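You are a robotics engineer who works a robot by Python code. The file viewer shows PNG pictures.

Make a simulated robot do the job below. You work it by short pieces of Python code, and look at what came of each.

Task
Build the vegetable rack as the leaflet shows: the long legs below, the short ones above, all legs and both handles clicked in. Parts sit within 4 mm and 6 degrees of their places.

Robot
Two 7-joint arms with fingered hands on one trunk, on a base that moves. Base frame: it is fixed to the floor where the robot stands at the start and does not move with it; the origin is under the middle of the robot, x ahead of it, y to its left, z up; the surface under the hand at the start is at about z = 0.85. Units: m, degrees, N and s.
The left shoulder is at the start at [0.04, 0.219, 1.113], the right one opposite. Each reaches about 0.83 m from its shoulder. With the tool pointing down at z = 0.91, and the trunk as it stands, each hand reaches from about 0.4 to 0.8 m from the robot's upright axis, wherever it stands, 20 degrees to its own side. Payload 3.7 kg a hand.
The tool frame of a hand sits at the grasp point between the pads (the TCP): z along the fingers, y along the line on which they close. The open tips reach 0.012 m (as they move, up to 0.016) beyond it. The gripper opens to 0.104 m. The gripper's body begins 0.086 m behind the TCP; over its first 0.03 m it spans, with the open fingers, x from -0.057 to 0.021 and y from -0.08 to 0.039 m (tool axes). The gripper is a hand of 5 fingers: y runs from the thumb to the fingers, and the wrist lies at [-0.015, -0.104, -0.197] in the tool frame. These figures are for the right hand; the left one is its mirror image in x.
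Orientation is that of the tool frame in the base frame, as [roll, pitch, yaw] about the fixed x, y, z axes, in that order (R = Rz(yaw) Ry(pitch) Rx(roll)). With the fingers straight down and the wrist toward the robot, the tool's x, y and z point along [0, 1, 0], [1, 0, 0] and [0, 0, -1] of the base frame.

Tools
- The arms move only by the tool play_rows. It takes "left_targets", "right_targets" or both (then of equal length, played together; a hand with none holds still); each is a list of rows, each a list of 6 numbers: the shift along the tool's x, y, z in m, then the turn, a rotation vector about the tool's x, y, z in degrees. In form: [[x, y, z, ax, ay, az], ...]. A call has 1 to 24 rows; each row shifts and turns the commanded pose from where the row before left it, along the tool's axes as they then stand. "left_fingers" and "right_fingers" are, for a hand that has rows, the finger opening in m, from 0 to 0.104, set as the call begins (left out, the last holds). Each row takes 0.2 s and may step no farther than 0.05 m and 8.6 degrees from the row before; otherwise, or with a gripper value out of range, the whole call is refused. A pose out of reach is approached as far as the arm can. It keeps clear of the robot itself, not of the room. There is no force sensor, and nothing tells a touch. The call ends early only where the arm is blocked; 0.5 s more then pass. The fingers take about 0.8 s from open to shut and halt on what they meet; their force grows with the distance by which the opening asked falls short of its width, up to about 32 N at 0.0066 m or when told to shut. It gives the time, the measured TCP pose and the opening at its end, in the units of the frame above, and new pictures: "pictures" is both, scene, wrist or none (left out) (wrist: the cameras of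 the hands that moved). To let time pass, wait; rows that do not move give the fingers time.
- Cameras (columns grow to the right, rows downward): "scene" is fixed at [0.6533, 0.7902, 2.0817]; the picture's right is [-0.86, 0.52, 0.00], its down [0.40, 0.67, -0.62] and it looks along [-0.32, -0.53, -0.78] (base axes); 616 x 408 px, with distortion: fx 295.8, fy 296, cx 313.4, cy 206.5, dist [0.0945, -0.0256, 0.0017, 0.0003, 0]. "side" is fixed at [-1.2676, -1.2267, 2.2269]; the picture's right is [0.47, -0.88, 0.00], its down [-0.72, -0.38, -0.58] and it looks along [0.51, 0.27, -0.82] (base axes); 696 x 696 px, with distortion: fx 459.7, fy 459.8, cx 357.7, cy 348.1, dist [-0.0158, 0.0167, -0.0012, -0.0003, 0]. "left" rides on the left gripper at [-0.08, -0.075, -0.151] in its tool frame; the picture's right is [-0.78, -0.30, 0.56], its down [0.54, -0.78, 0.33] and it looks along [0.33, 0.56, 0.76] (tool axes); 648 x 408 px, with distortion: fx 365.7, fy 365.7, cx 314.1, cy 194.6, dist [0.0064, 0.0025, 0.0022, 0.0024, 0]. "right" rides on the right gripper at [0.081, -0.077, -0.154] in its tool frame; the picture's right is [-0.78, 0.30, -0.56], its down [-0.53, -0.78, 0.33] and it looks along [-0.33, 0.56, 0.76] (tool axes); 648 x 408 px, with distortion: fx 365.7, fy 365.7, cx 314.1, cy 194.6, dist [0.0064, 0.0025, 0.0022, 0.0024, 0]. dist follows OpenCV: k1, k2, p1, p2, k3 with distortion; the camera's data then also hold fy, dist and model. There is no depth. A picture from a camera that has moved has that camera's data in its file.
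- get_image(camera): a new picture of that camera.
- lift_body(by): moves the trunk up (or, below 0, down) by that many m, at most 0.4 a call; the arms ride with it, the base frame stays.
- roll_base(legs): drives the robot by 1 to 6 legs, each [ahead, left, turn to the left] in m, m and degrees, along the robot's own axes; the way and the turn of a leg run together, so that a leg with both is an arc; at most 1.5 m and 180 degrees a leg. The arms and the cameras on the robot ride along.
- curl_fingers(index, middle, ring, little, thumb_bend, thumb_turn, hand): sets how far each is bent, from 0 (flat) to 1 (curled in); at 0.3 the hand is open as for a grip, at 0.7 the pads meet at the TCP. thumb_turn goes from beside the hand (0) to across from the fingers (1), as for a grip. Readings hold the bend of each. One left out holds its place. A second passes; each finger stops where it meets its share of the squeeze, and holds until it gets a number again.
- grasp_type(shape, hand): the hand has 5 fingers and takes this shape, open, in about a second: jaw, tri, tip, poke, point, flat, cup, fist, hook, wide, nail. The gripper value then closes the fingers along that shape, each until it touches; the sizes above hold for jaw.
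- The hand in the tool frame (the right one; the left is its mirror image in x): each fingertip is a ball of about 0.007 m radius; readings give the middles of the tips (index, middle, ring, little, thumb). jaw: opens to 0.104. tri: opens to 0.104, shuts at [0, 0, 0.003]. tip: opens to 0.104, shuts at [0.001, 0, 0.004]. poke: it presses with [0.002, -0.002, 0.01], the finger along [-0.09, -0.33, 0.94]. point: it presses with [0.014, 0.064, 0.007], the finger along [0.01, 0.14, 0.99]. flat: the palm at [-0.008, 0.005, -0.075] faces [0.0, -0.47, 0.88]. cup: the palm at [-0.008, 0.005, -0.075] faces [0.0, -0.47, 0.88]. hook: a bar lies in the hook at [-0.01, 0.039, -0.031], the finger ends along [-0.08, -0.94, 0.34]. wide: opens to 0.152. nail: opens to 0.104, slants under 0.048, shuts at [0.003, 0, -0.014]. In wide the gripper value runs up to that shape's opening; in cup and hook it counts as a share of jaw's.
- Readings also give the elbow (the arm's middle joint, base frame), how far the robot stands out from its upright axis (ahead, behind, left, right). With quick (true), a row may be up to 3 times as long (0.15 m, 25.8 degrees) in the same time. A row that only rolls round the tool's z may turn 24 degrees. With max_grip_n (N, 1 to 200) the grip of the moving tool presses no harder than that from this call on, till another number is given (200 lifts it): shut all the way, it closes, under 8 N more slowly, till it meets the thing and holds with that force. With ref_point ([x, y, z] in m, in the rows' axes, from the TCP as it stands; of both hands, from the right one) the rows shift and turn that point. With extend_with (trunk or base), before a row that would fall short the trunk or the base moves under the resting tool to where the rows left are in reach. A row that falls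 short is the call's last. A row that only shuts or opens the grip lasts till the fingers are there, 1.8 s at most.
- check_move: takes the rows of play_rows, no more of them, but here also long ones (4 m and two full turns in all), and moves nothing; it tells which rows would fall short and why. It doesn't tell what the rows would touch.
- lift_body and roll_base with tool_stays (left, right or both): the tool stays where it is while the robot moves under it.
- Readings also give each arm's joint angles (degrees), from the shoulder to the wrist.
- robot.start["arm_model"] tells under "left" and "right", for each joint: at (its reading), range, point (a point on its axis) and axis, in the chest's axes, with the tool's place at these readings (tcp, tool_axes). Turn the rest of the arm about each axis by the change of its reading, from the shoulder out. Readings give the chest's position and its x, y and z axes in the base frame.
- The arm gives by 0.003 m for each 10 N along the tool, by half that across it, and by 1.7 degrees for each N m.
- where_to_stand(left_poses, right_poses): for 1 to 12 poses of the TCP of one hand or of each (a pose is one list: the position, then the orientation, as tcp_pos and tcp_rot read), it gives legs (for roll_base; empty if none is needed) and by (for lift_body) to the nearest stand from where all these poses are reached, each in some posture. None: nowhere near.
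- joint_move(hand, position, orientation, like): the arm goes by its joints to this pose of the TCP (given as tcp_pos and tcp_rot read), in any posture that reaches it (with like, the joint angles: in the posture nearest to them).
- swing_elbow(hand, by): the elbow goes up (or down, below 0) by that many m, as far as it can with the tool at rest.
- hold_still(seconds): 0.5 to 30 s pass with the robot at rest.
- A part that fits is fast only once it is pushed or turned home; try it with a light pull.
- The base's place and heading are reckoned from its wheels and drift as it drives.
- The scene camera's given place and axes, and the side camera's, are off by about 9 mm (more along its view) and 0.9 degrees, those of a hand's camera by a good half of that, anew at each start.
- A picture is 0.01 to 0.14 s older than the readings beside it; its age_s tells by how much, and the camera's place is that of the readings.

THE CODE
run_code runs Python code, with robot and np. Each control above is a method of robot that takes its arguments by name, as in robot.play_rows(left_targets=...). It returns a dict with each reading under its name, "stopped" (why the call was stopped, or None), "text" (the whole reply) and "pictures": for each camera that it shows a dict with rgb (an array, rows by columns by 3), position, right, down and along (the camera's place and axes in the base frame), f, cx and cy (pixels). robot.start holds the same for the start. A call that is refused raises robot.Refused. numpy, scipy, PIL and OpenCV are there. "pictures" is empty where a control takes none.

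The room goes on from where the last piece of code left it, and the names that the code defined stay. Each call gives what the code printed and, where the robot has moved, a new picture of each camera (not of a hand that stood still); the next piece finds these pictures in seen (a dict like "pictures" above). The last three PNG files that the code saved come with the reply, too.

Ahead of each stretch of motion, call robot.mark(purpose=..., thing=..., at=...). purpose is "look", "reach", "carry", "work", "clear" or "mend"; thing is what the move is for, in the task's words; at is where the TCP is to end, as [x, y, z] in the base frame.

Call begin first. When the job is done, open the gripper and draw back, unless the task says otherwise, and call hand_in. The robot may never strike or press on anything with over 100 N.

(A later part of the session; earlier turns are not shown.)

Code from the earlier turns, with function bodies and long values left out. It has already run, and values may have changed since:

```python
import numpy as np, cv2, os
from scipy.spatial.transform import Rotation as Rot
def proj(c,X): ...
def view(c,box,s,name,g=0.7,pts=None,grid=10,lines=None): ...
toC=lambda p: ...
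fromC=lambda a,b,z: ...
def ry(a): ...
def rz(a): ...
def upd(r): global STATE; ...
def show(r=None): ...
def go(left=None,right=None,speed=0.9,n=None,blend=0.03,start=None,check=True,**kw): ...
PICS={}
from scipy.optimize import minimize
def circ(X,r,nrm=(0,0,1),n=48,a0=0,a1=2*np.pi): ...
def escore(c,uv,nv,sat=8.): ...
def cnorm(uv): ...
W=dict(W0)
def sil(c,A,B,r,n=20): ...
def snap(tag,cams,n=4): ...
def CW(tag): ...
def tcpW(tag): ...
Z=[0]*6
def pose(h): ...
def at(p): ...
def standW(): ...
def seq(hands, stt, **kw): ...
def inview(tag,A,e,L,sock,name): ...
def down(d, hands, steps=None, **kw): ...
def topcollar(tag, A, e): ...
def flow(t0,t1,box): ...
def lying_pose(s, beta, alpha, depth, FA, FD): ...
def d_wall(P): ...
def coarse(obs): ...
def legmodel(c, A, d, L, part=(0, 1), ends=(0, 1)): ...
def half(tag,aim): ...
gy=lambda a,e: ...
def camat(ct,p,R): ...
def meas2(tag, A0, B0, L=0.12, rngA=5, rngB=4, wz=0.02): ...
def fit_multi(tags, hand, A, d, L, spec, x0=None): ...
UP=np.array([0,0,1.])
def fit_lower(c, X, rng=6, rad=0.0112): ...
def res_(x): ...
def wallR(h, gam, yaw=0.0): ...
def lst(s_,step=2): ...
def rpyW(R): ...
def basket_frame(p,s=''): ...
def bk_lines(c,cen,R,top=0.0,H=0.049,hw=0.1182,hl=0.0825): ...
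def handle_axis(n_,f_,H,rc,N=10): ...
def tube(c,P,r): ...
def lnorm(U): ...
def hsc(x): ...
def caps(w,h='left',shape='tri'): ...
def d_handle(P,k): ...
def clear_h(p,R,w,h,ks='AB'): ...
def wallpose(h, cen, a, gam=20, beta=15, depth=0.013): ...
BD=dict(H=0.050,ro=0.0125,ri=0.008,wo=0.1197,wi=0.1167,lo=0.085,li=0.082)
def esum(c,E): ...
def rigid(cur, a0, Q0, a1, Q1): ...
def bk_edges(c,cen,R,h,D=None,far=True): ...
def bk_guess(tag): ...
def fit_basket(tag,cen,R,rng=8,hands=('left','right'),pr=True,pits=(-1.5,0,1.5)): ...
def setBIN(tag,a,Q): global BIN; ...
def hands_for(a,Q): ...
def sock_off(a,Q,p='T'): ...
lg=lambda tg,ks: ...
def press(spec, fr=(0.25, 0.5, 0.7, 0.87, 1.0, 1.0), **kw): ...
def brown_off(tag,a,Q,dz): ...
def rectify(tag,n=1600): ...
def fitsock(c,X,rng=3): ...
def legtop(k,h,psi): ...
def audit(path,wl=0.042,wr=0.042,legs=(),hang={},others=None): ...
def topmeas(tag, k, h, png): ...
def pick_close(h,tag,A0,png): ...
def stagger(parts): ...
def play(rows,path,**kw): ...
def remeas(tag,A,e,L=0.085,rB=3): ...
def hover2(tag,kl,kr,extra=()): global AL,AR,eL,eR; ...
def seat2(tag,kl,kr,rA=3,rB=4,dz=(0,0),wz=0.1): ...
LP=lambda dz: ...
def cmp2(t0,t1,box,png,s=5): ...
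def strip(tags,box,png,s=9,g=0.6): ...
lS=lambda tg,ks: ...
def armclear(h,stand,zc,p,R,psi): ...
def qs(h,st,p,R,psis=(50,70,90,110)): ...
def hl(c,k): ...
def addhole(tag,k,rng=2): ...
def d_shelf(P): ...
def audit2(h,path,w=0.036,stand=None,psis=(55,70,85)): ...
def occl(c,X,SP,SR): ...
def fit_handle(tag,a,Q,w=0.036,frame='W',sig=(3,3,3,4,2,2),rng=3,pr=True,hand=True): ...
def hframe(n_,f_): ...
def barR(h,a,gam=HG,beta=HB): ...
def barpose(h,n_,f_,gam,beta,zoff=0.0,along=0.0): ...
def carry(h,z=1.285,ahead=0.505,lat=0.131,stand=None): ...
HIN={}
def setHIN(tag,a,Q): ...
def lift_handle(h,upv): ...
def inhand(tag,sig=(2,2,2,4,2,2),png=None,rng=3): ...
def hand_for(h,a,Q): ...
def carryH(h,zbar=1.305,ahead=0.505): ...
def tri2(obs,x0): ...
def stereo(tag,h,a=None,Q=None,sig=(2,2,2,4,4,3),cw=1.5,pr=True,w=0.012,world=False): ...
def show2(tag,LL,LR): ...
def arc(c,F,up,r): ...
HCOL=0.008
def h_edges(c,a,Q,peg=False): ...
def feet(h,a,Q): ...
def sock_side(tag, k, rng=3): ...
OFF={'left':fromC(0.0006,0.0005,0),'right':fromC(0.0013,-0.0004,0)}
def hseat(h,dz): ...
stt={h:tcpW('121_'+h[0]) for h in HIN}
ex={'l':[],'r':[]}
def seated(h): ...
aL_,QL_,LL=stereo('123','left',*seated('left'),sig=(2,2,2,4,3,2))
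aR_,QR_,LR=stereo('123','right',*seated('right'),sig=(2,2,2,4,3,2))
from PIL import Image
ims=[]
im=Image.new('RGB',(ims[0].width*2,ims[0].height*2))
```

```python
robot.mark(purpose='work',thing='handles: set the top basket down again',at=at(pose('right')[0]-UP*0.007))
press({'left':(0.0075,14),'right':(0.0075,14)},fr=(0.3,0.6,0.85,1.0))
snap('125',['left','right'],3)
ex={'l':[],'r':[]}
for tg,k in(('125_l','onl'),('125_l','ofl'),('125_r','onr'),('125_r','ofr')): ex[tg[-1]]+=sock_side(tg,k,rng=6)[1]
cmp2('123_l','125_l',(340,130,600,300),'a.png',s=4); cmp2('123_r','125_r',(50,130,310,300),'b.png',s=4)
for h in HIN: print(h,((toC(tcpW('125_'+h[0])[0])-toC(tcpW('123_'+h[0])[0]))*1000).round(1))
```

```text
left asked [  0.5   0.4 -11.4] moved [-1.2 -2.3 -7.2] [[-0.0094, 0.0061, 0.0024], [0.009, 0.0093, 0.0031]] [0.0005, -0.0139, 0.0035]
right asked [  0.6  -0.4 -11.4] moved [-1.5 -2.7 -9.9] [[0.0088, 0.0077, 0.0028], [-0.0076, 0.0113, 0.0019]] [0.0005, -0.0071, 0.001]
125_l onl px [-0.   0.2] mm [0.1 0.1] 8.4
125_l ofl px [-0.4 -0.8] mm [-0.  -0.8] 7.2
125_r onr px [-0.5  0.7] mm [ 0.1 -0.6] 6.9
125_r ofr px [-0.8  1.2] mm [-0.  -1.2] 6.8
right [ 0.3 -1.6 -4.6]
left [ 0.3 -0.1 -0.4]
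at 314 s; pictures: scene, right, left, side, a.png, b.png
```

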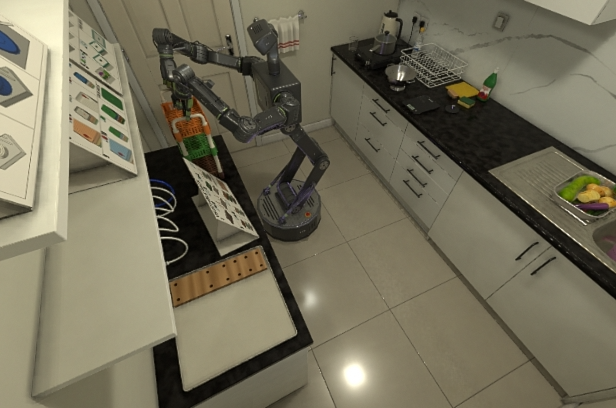

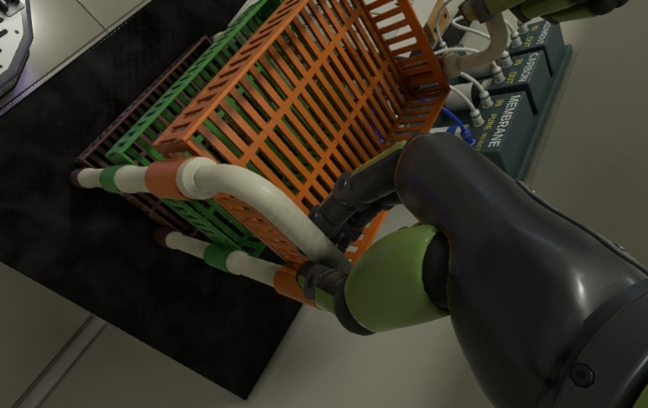

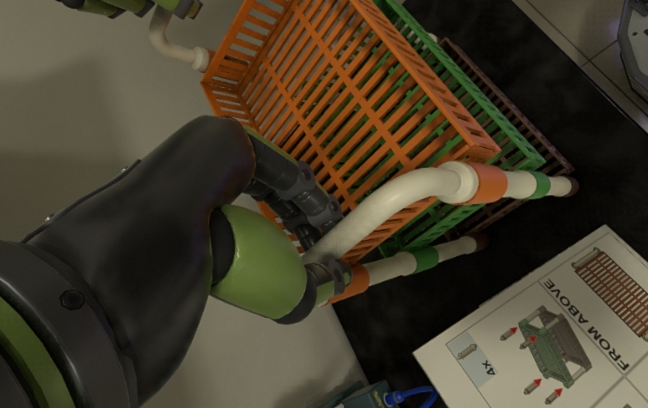

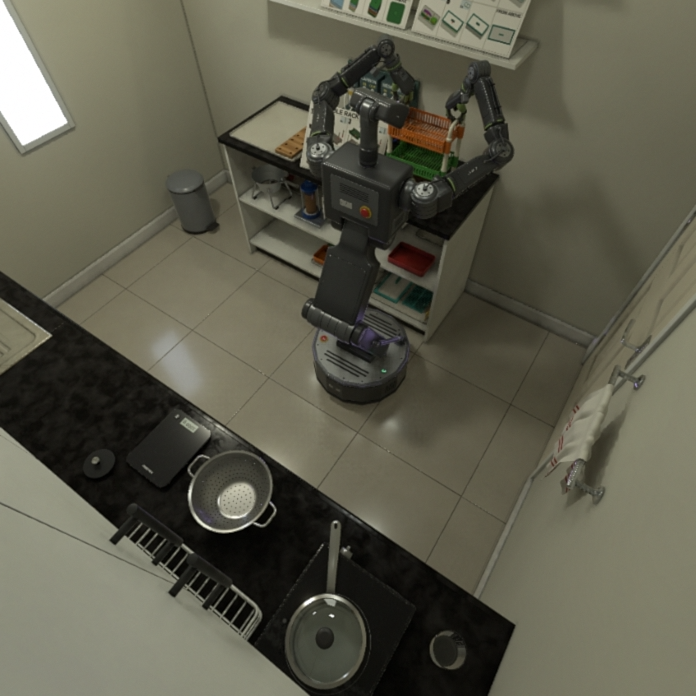

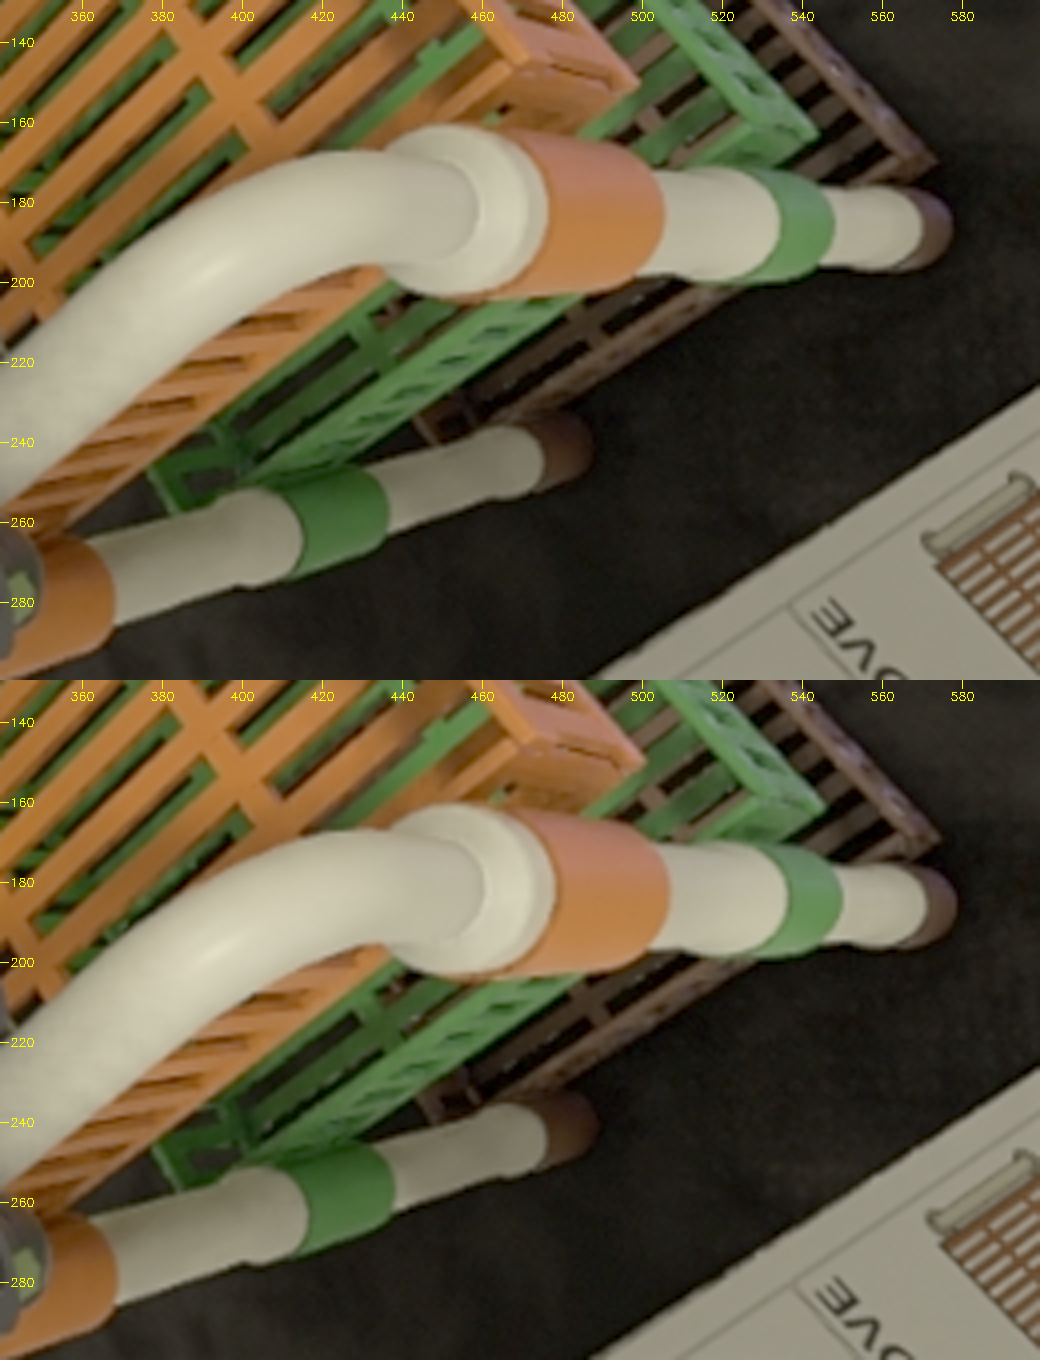

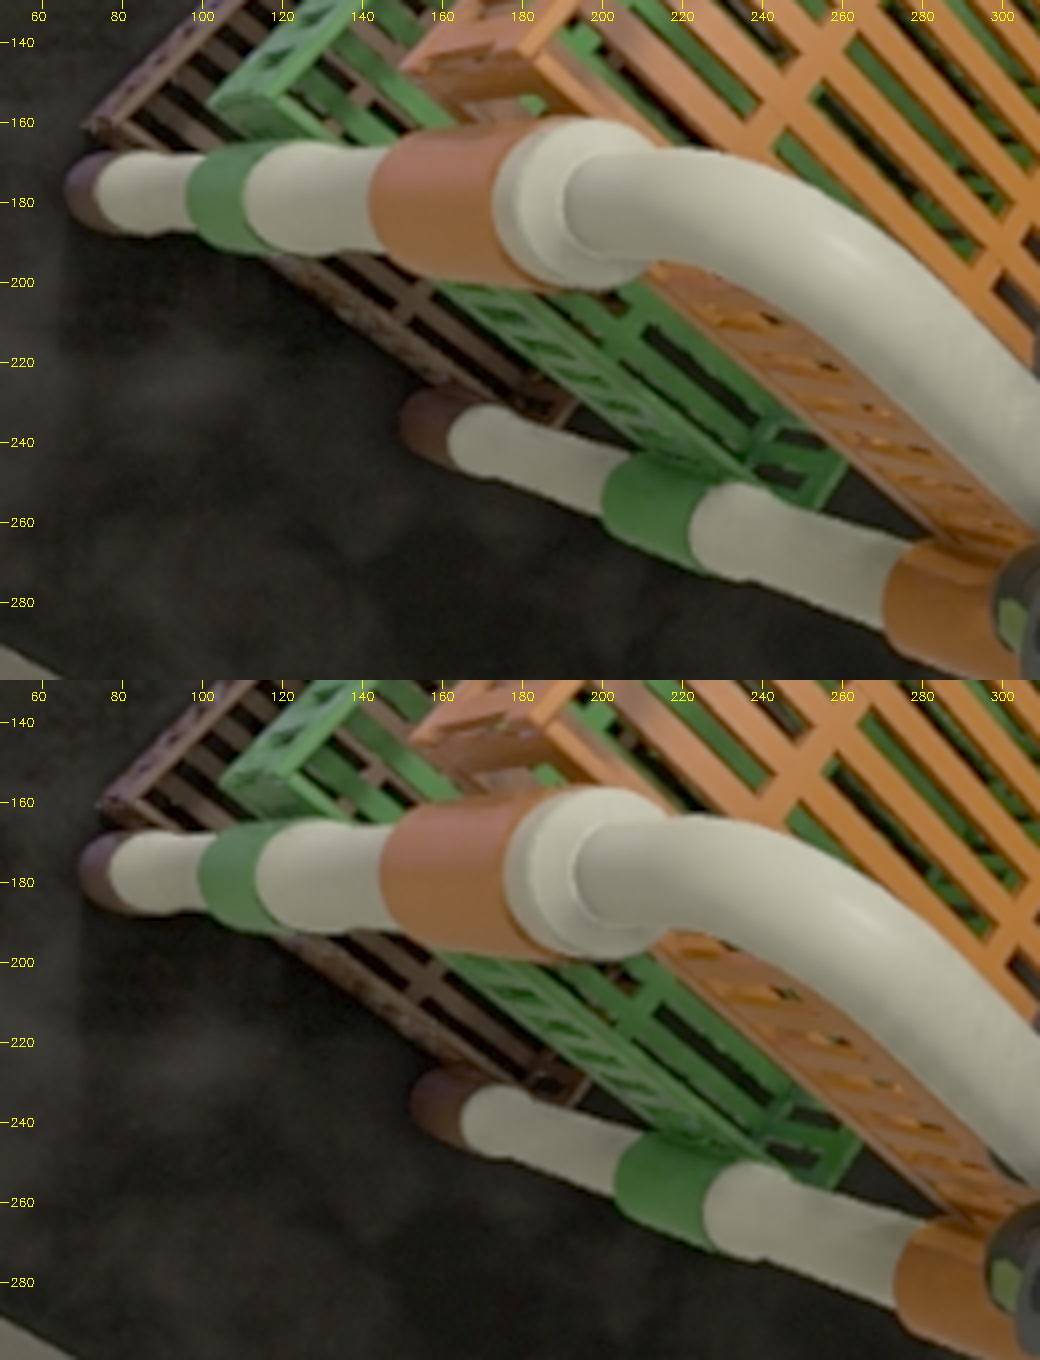

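```python
pl,Rl=pose('left'); pr,Rr=pose('right')
endL=(pl+fromC(-0.13,0.035,0.06),Rl); endR=(pr+fromC(-0.13,-0.035,0.063),Rr)
print(qs('left',standW(),*endL,psis=(70,90,110)),'||',qs('right',standW(),*endR,psis=(70,90,110)))
robot.mark(purpose='clear',thing='handles',at=at(endR[0]))
r=press({'left':(0,-10),'right':(0,-6)},fr=(1.0,),left_fingers=0.05,right_fingers=0.05,max_grip_n=200)
r=upd(robot.play_rows(left_targets=[Z],right_targets=[Z])); print(r['left_gripper_width'],r['right_gripper_width'])
if min(r['left_gripper_width'],r['right_gripper_width'])>0.04:
    pl,Rl=pose('left'); pr,Rr=pose('right')
    r=go(left=[(pl+UP*0.05,Rl),endL],right=[(pr+UP*0.053,Rr),endR],speed=0.6,blend=0.015)
show(); snap('126',['left','right','scene','side'],3)
```

```text
70:m14 q4 102 q6 -101 | 90:m28 q4 102 q6 -87 | 110:m13 q4 102 q6 -76 || 70:m13 q4 99 q6 -102 | 90:m26 q4 99 q6 -89 | 110:m17 q4 99 q6 -77
left asked [-0.4 -0.3  2.8] moved [0.3 2.2 0.1] [[-0.0082, 0.0316, 0.0045], [0.0074, 0.0319, 0.0039]] [0.0017, -0.0329, 0.0028]
right asked [-0.3  0.2  1.7] moved [0.5 0.7 0.2] [[0.0085, 0.031, 0.004], [-0.0088, 0.0327, 0.0032]] [0.0002, -0.0334, 0.0033]
0.0494 0.0496
left rows 9 err mm [ 2.3 -0.9 -3.9] deg 0.22
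right rows 9 err mm [-0.8 -1.5  0.1] deg 0.32
t=318.4 stopped: None base [-0.0089, -0.5924, -7.2] chest [-0.0058, -0.5959, 1.2268]
  left [0.3884, -0.4655, 1.3124] [-166.0, -16.0, -9.5] w 0.0494 q [112.4, 45.6, -57.8, 101.6, 115.8, -103.6, -25.7] el [0.2958, -0.1957, 1.3258]
  right [0.3526, -0.7988, 1.316] [-164.7, 16.1, -179.7] w 0.0496 q [112.5, 40.9, -58.1, 98.5, 115.3, -104.1, -28.7] el [0.2019, -1.0409, 1.333]
at 318 s; pictures: scene, right, left, side
```

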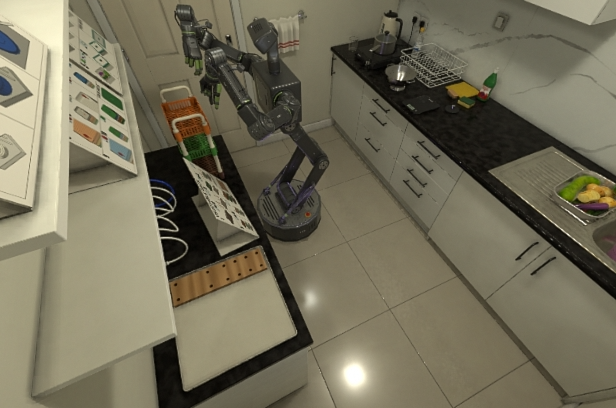

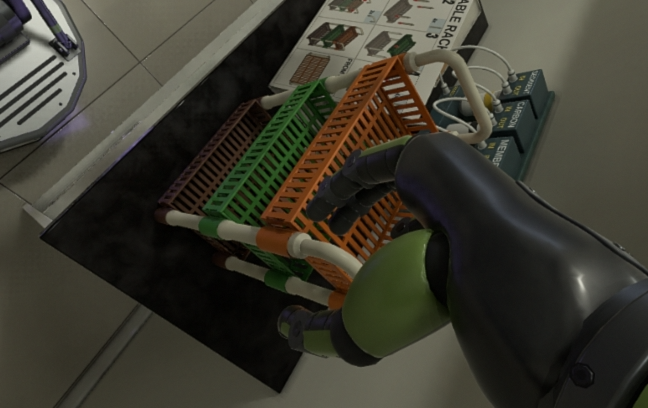

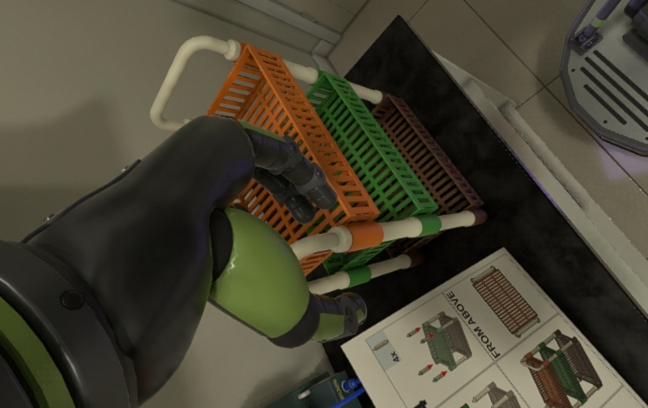

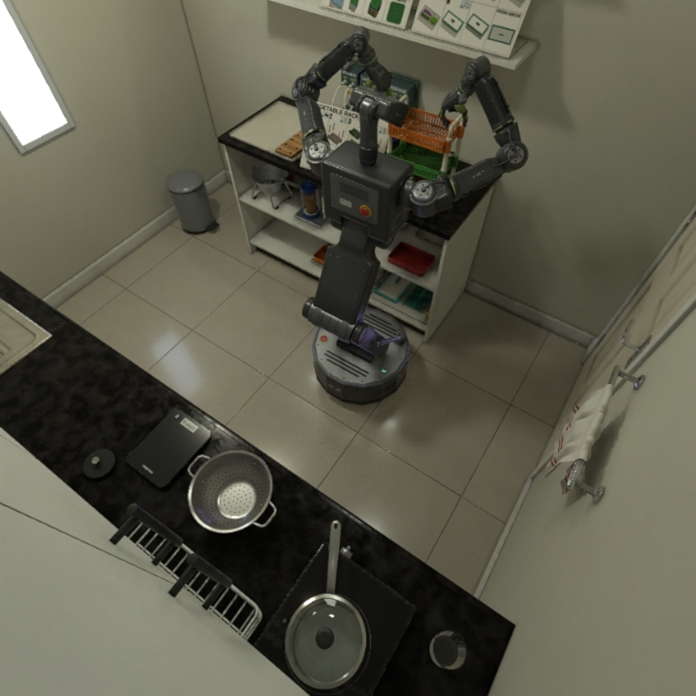

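```python
cO_,aO_=basket_frame('o'); ZB,ZG,ZO=0.8998,1.0703,1.2046
def tier_edges(c,cen,R,fix=None):
    # near sockets' sides and lower ends, the near wall's edges
    out=[]; up=R[:,2]; T=lambda P:cen+np.array(P,float)@R.T; own=1 if c['cam']=='left' else -1
    for x,y in((-0.065,own*0.131),(0.065,own*0.131)):
        S_=T([x,y,0]); U=proj(c,circ(S_-up*BD['H'],0.0125,up)); d=U.mean(0)-proj(c,S_)[0]; d/=np.linalg.norm(d); V=U-U.mean(0); m=V@d>0.1*np.linalg.norm(V,axis=1); out.append((U[m],cnorm(U)[m],1.5))
        U=proj(c,circ(S_,0.0113,up)); V=U-U.mean(0); m=V@d>0.1*np.linalg.norm(V,axis=1); out.append((U[m],cnorm(U)[m],1.5))
        l_=max(sil(c,S_-up*0.003,S_-up*(BD['H']-0.003),0.0125),key=lambda l:l[:,1].mean()); out.append((l_,lnorm(l_),1.))
    for a,b in(([-BD['li'],0.112,0],[-BD['li'],-0.112,0]),([-BD['lo'],0.112,-BD['H']],[-BD['lo'],-0.112,-BD['H']])):
        U=proj(c,T(np.linspace(a,b,30))); out.append((U,lnorm(U),1.))
    return out
cs=[CW('126_l'),CW('126_r')]; FIT={}; LN=[[],[]]
for nm,z in(('brown',ZB),('green',ZG),('orange',ZO)):
    c0=np.r_[cO_[:2],z]; par=lambda x:(c0+fromC(x[0],x[1],x[2])*0.001,rz(aO_+np.radians(x[3]*0.4)))
    f=lambda x:-sum(w_*escore(c,U,N).mean() for c in cs for U,N,w_ in tier_edges(c,*par(x)))+0.02*x[2]**2
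    g=np.arange(-3,3.1,1.); b=min((f([i,j,0,k]),i,j,k) for i in g for j in g for k in(-2,0,2)); x0=np.array([b[1],b[2],0,b[3]],float)
    o=minimize(f,x0,method='Nelder-Mead',options=dict(initial_simplex=x0+np.vstack([np.zeros(4),np.eye(4)*0.6]),xatol=0.02,fatol=1e-3)); FIT[nm]=par(o.x)
    print(nm,toC(FIT[nm][0]).round(4),'off the ideal stack, mm',o.x[:3].round(1),'yaw deg %.2f'%(o.x[3]*0.4),'score %.1f'%-o.fun)
    for i,c in enumerate(cs): LN[i]+=[U for U,N,w_ in tier_edges(c,*FIT[nm])]
for h,s in(('left',1),('right',-1)):
    a0=FIT['orange'][0]+FIT['orange'][1]@np.array([0,s*0.131,0.009])
    a,Q,L_=stereo('126',h,a0,FIT['orange'][1],sig=(2,2,2,3,2,2),cw=0.8,w=0.05,world=True,pr=False)
    print(h,'handle off its place, mm',((toC(a)-toC(a0))*1000).round(1),'deg',np.degrees(Rot.from_matrix(FIT['orange'][1].T@Q).as_rotvec()).round(1))
    i=0 if h=='left' else 1; LN[i]+=L_[0]; LN[1-i]+=L_[1]
view(cs[0],(130,20,510,310),3,'a.png',grid=50,lines=LN[0],g=0.6); view(cs[1],(140,30,520,320),3,'b.png',grid=50,lines=LN[1],g=0.6)
from PIL import Image
i0=Image.fromarray(robot.start['pictures']['scene']['rgb']).crop((130,80,330,400)).resize((600,960),Image.LANCZOS); i1=Image.fromarray(np.clip(PICS['126_sc']['rgb'] if '126_sc' in PICS else seen['scene']['rgb'],0,255).astype('uint8')).crop((130,80,330,400)).resize((600,960),Image.LANCZOS)
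im=Image.new('RGB',(1200,960)); im.paste(i0,(0,0)); im.paste(i1,(600,0)); im.save('c.png')
```

```text
brown [ 0.5721 -0.5699  0.8999] off the ideal stack, mm [-0.4  1.5  0.1] yaw deg -0.27 score 42.7
green [ 0.5726 -0.5709  1.0701] off the ideal stack, mm [ 0.1  0.5 -0.2] yaw deg -0.15 score 42.7
orange [ 0.5725 -0.5711  1.2052] off the ideal stack, mm [0.  0.4 0.6] yaw deg -0.14 score 27.3
left handle off its place, mm [-0.4  0.3  0.6] deg [ 0.1 -0.3  0.3]
right handle off its place, mm [ 0.1 -0.6  0.2] deg [-0.  -0.5 -0.7]
at 318 s; pictures: a.png, b.png, c.png
```

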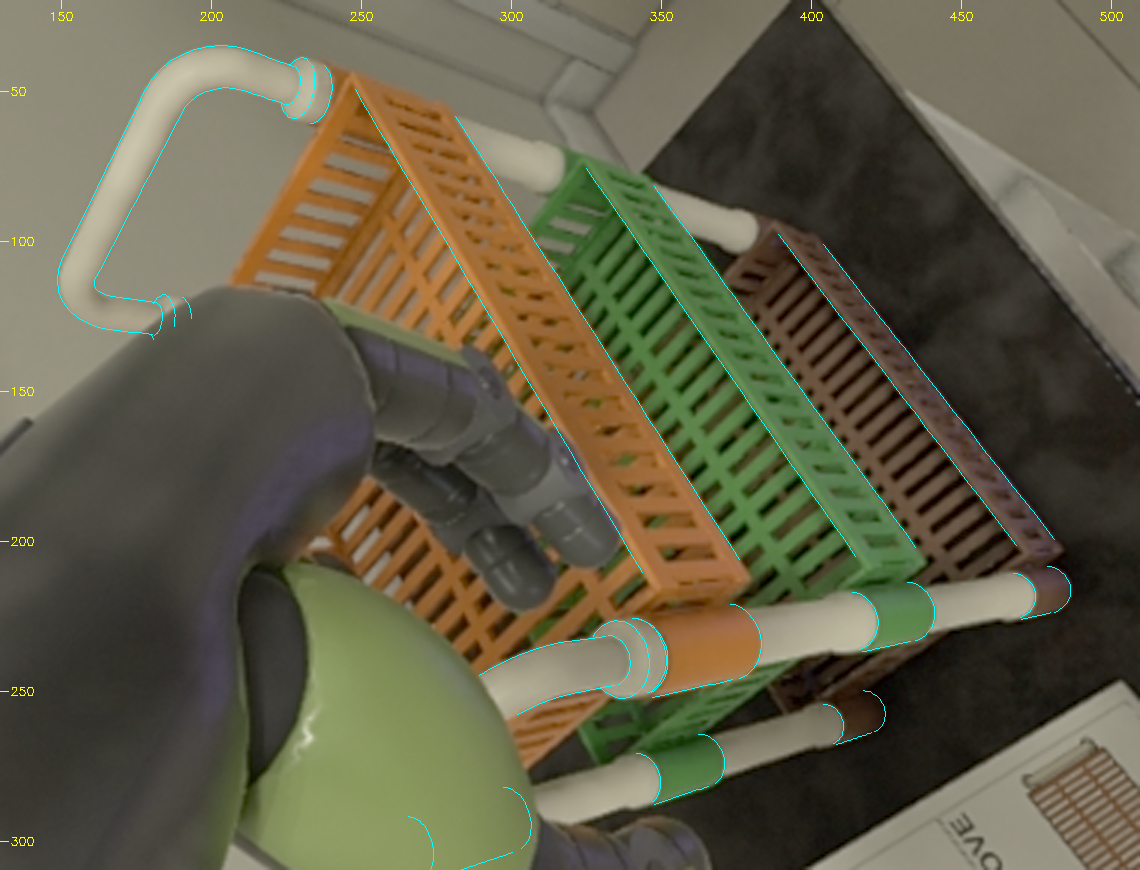

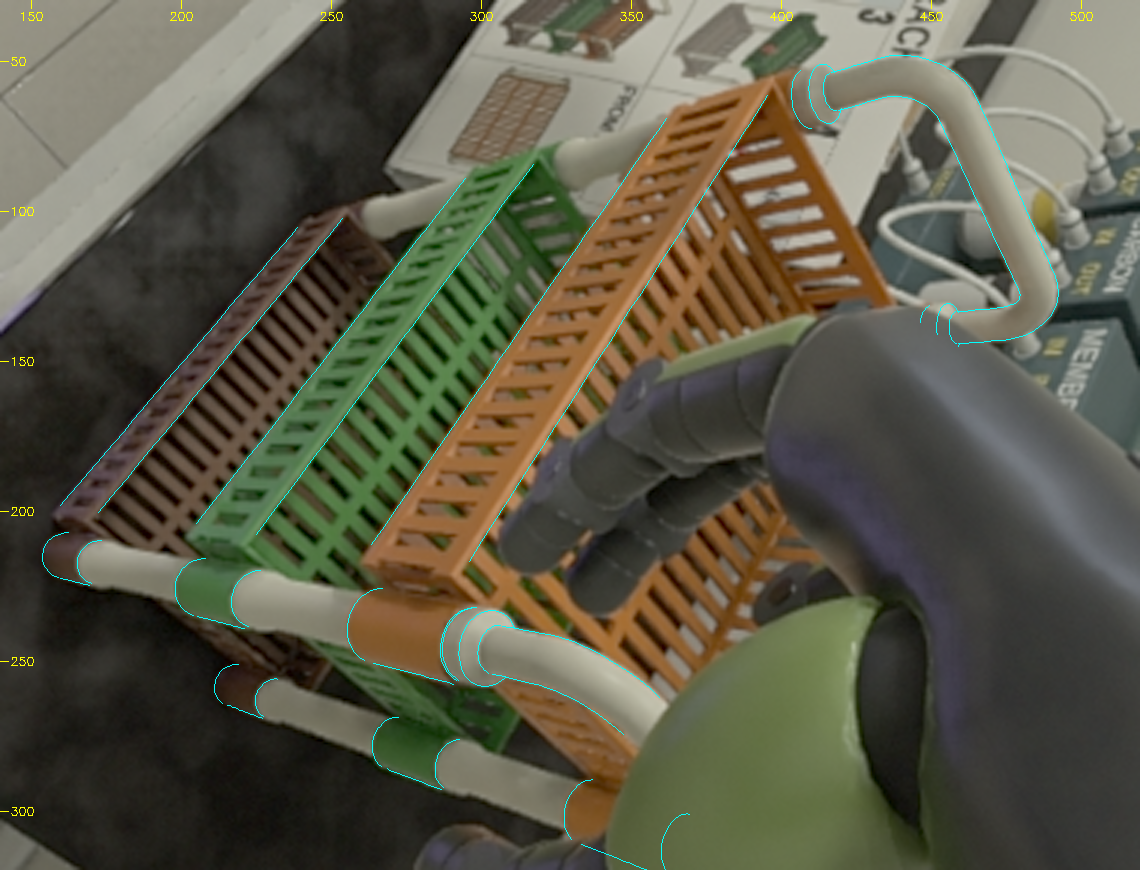

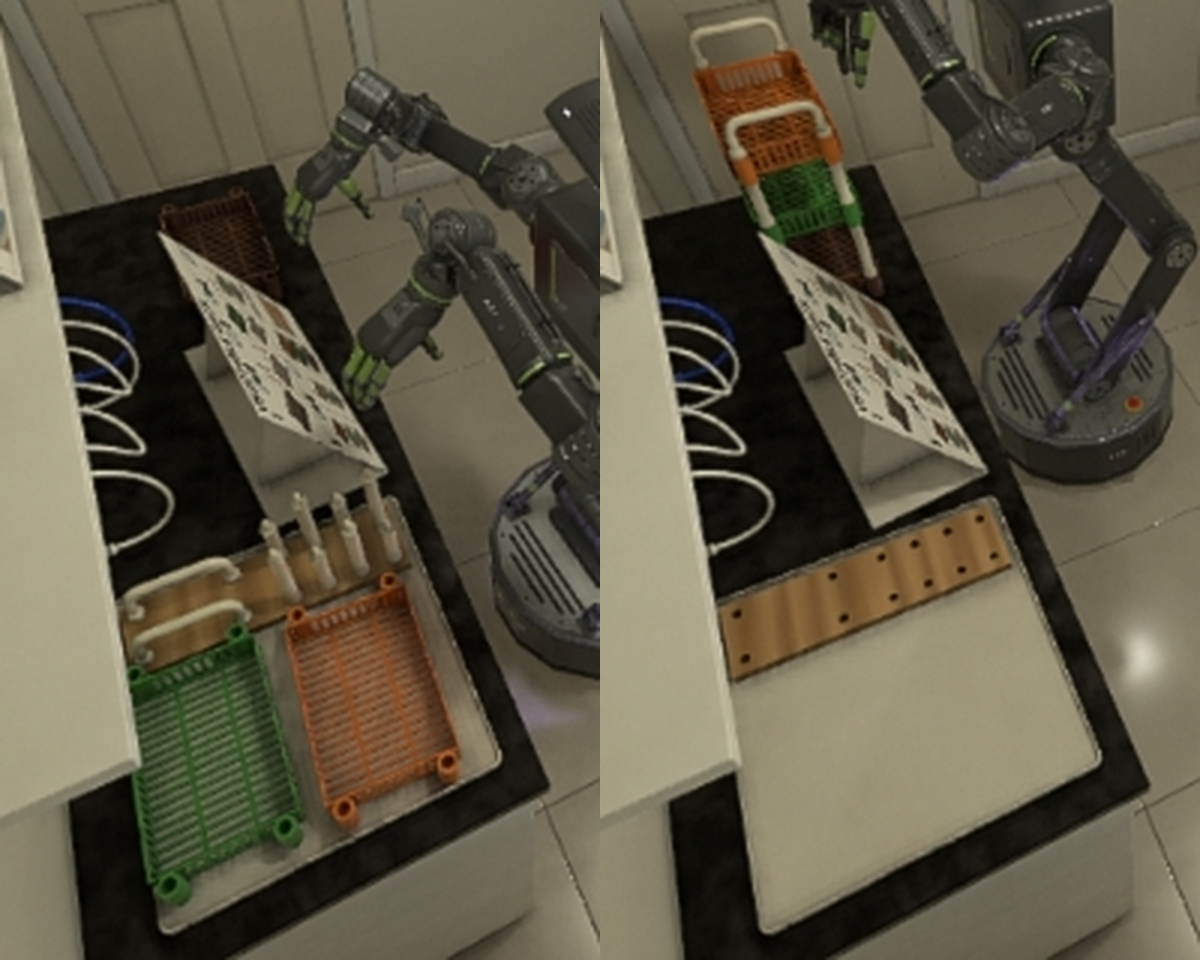

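Request:
hand_in()

```text
Handed in.
```

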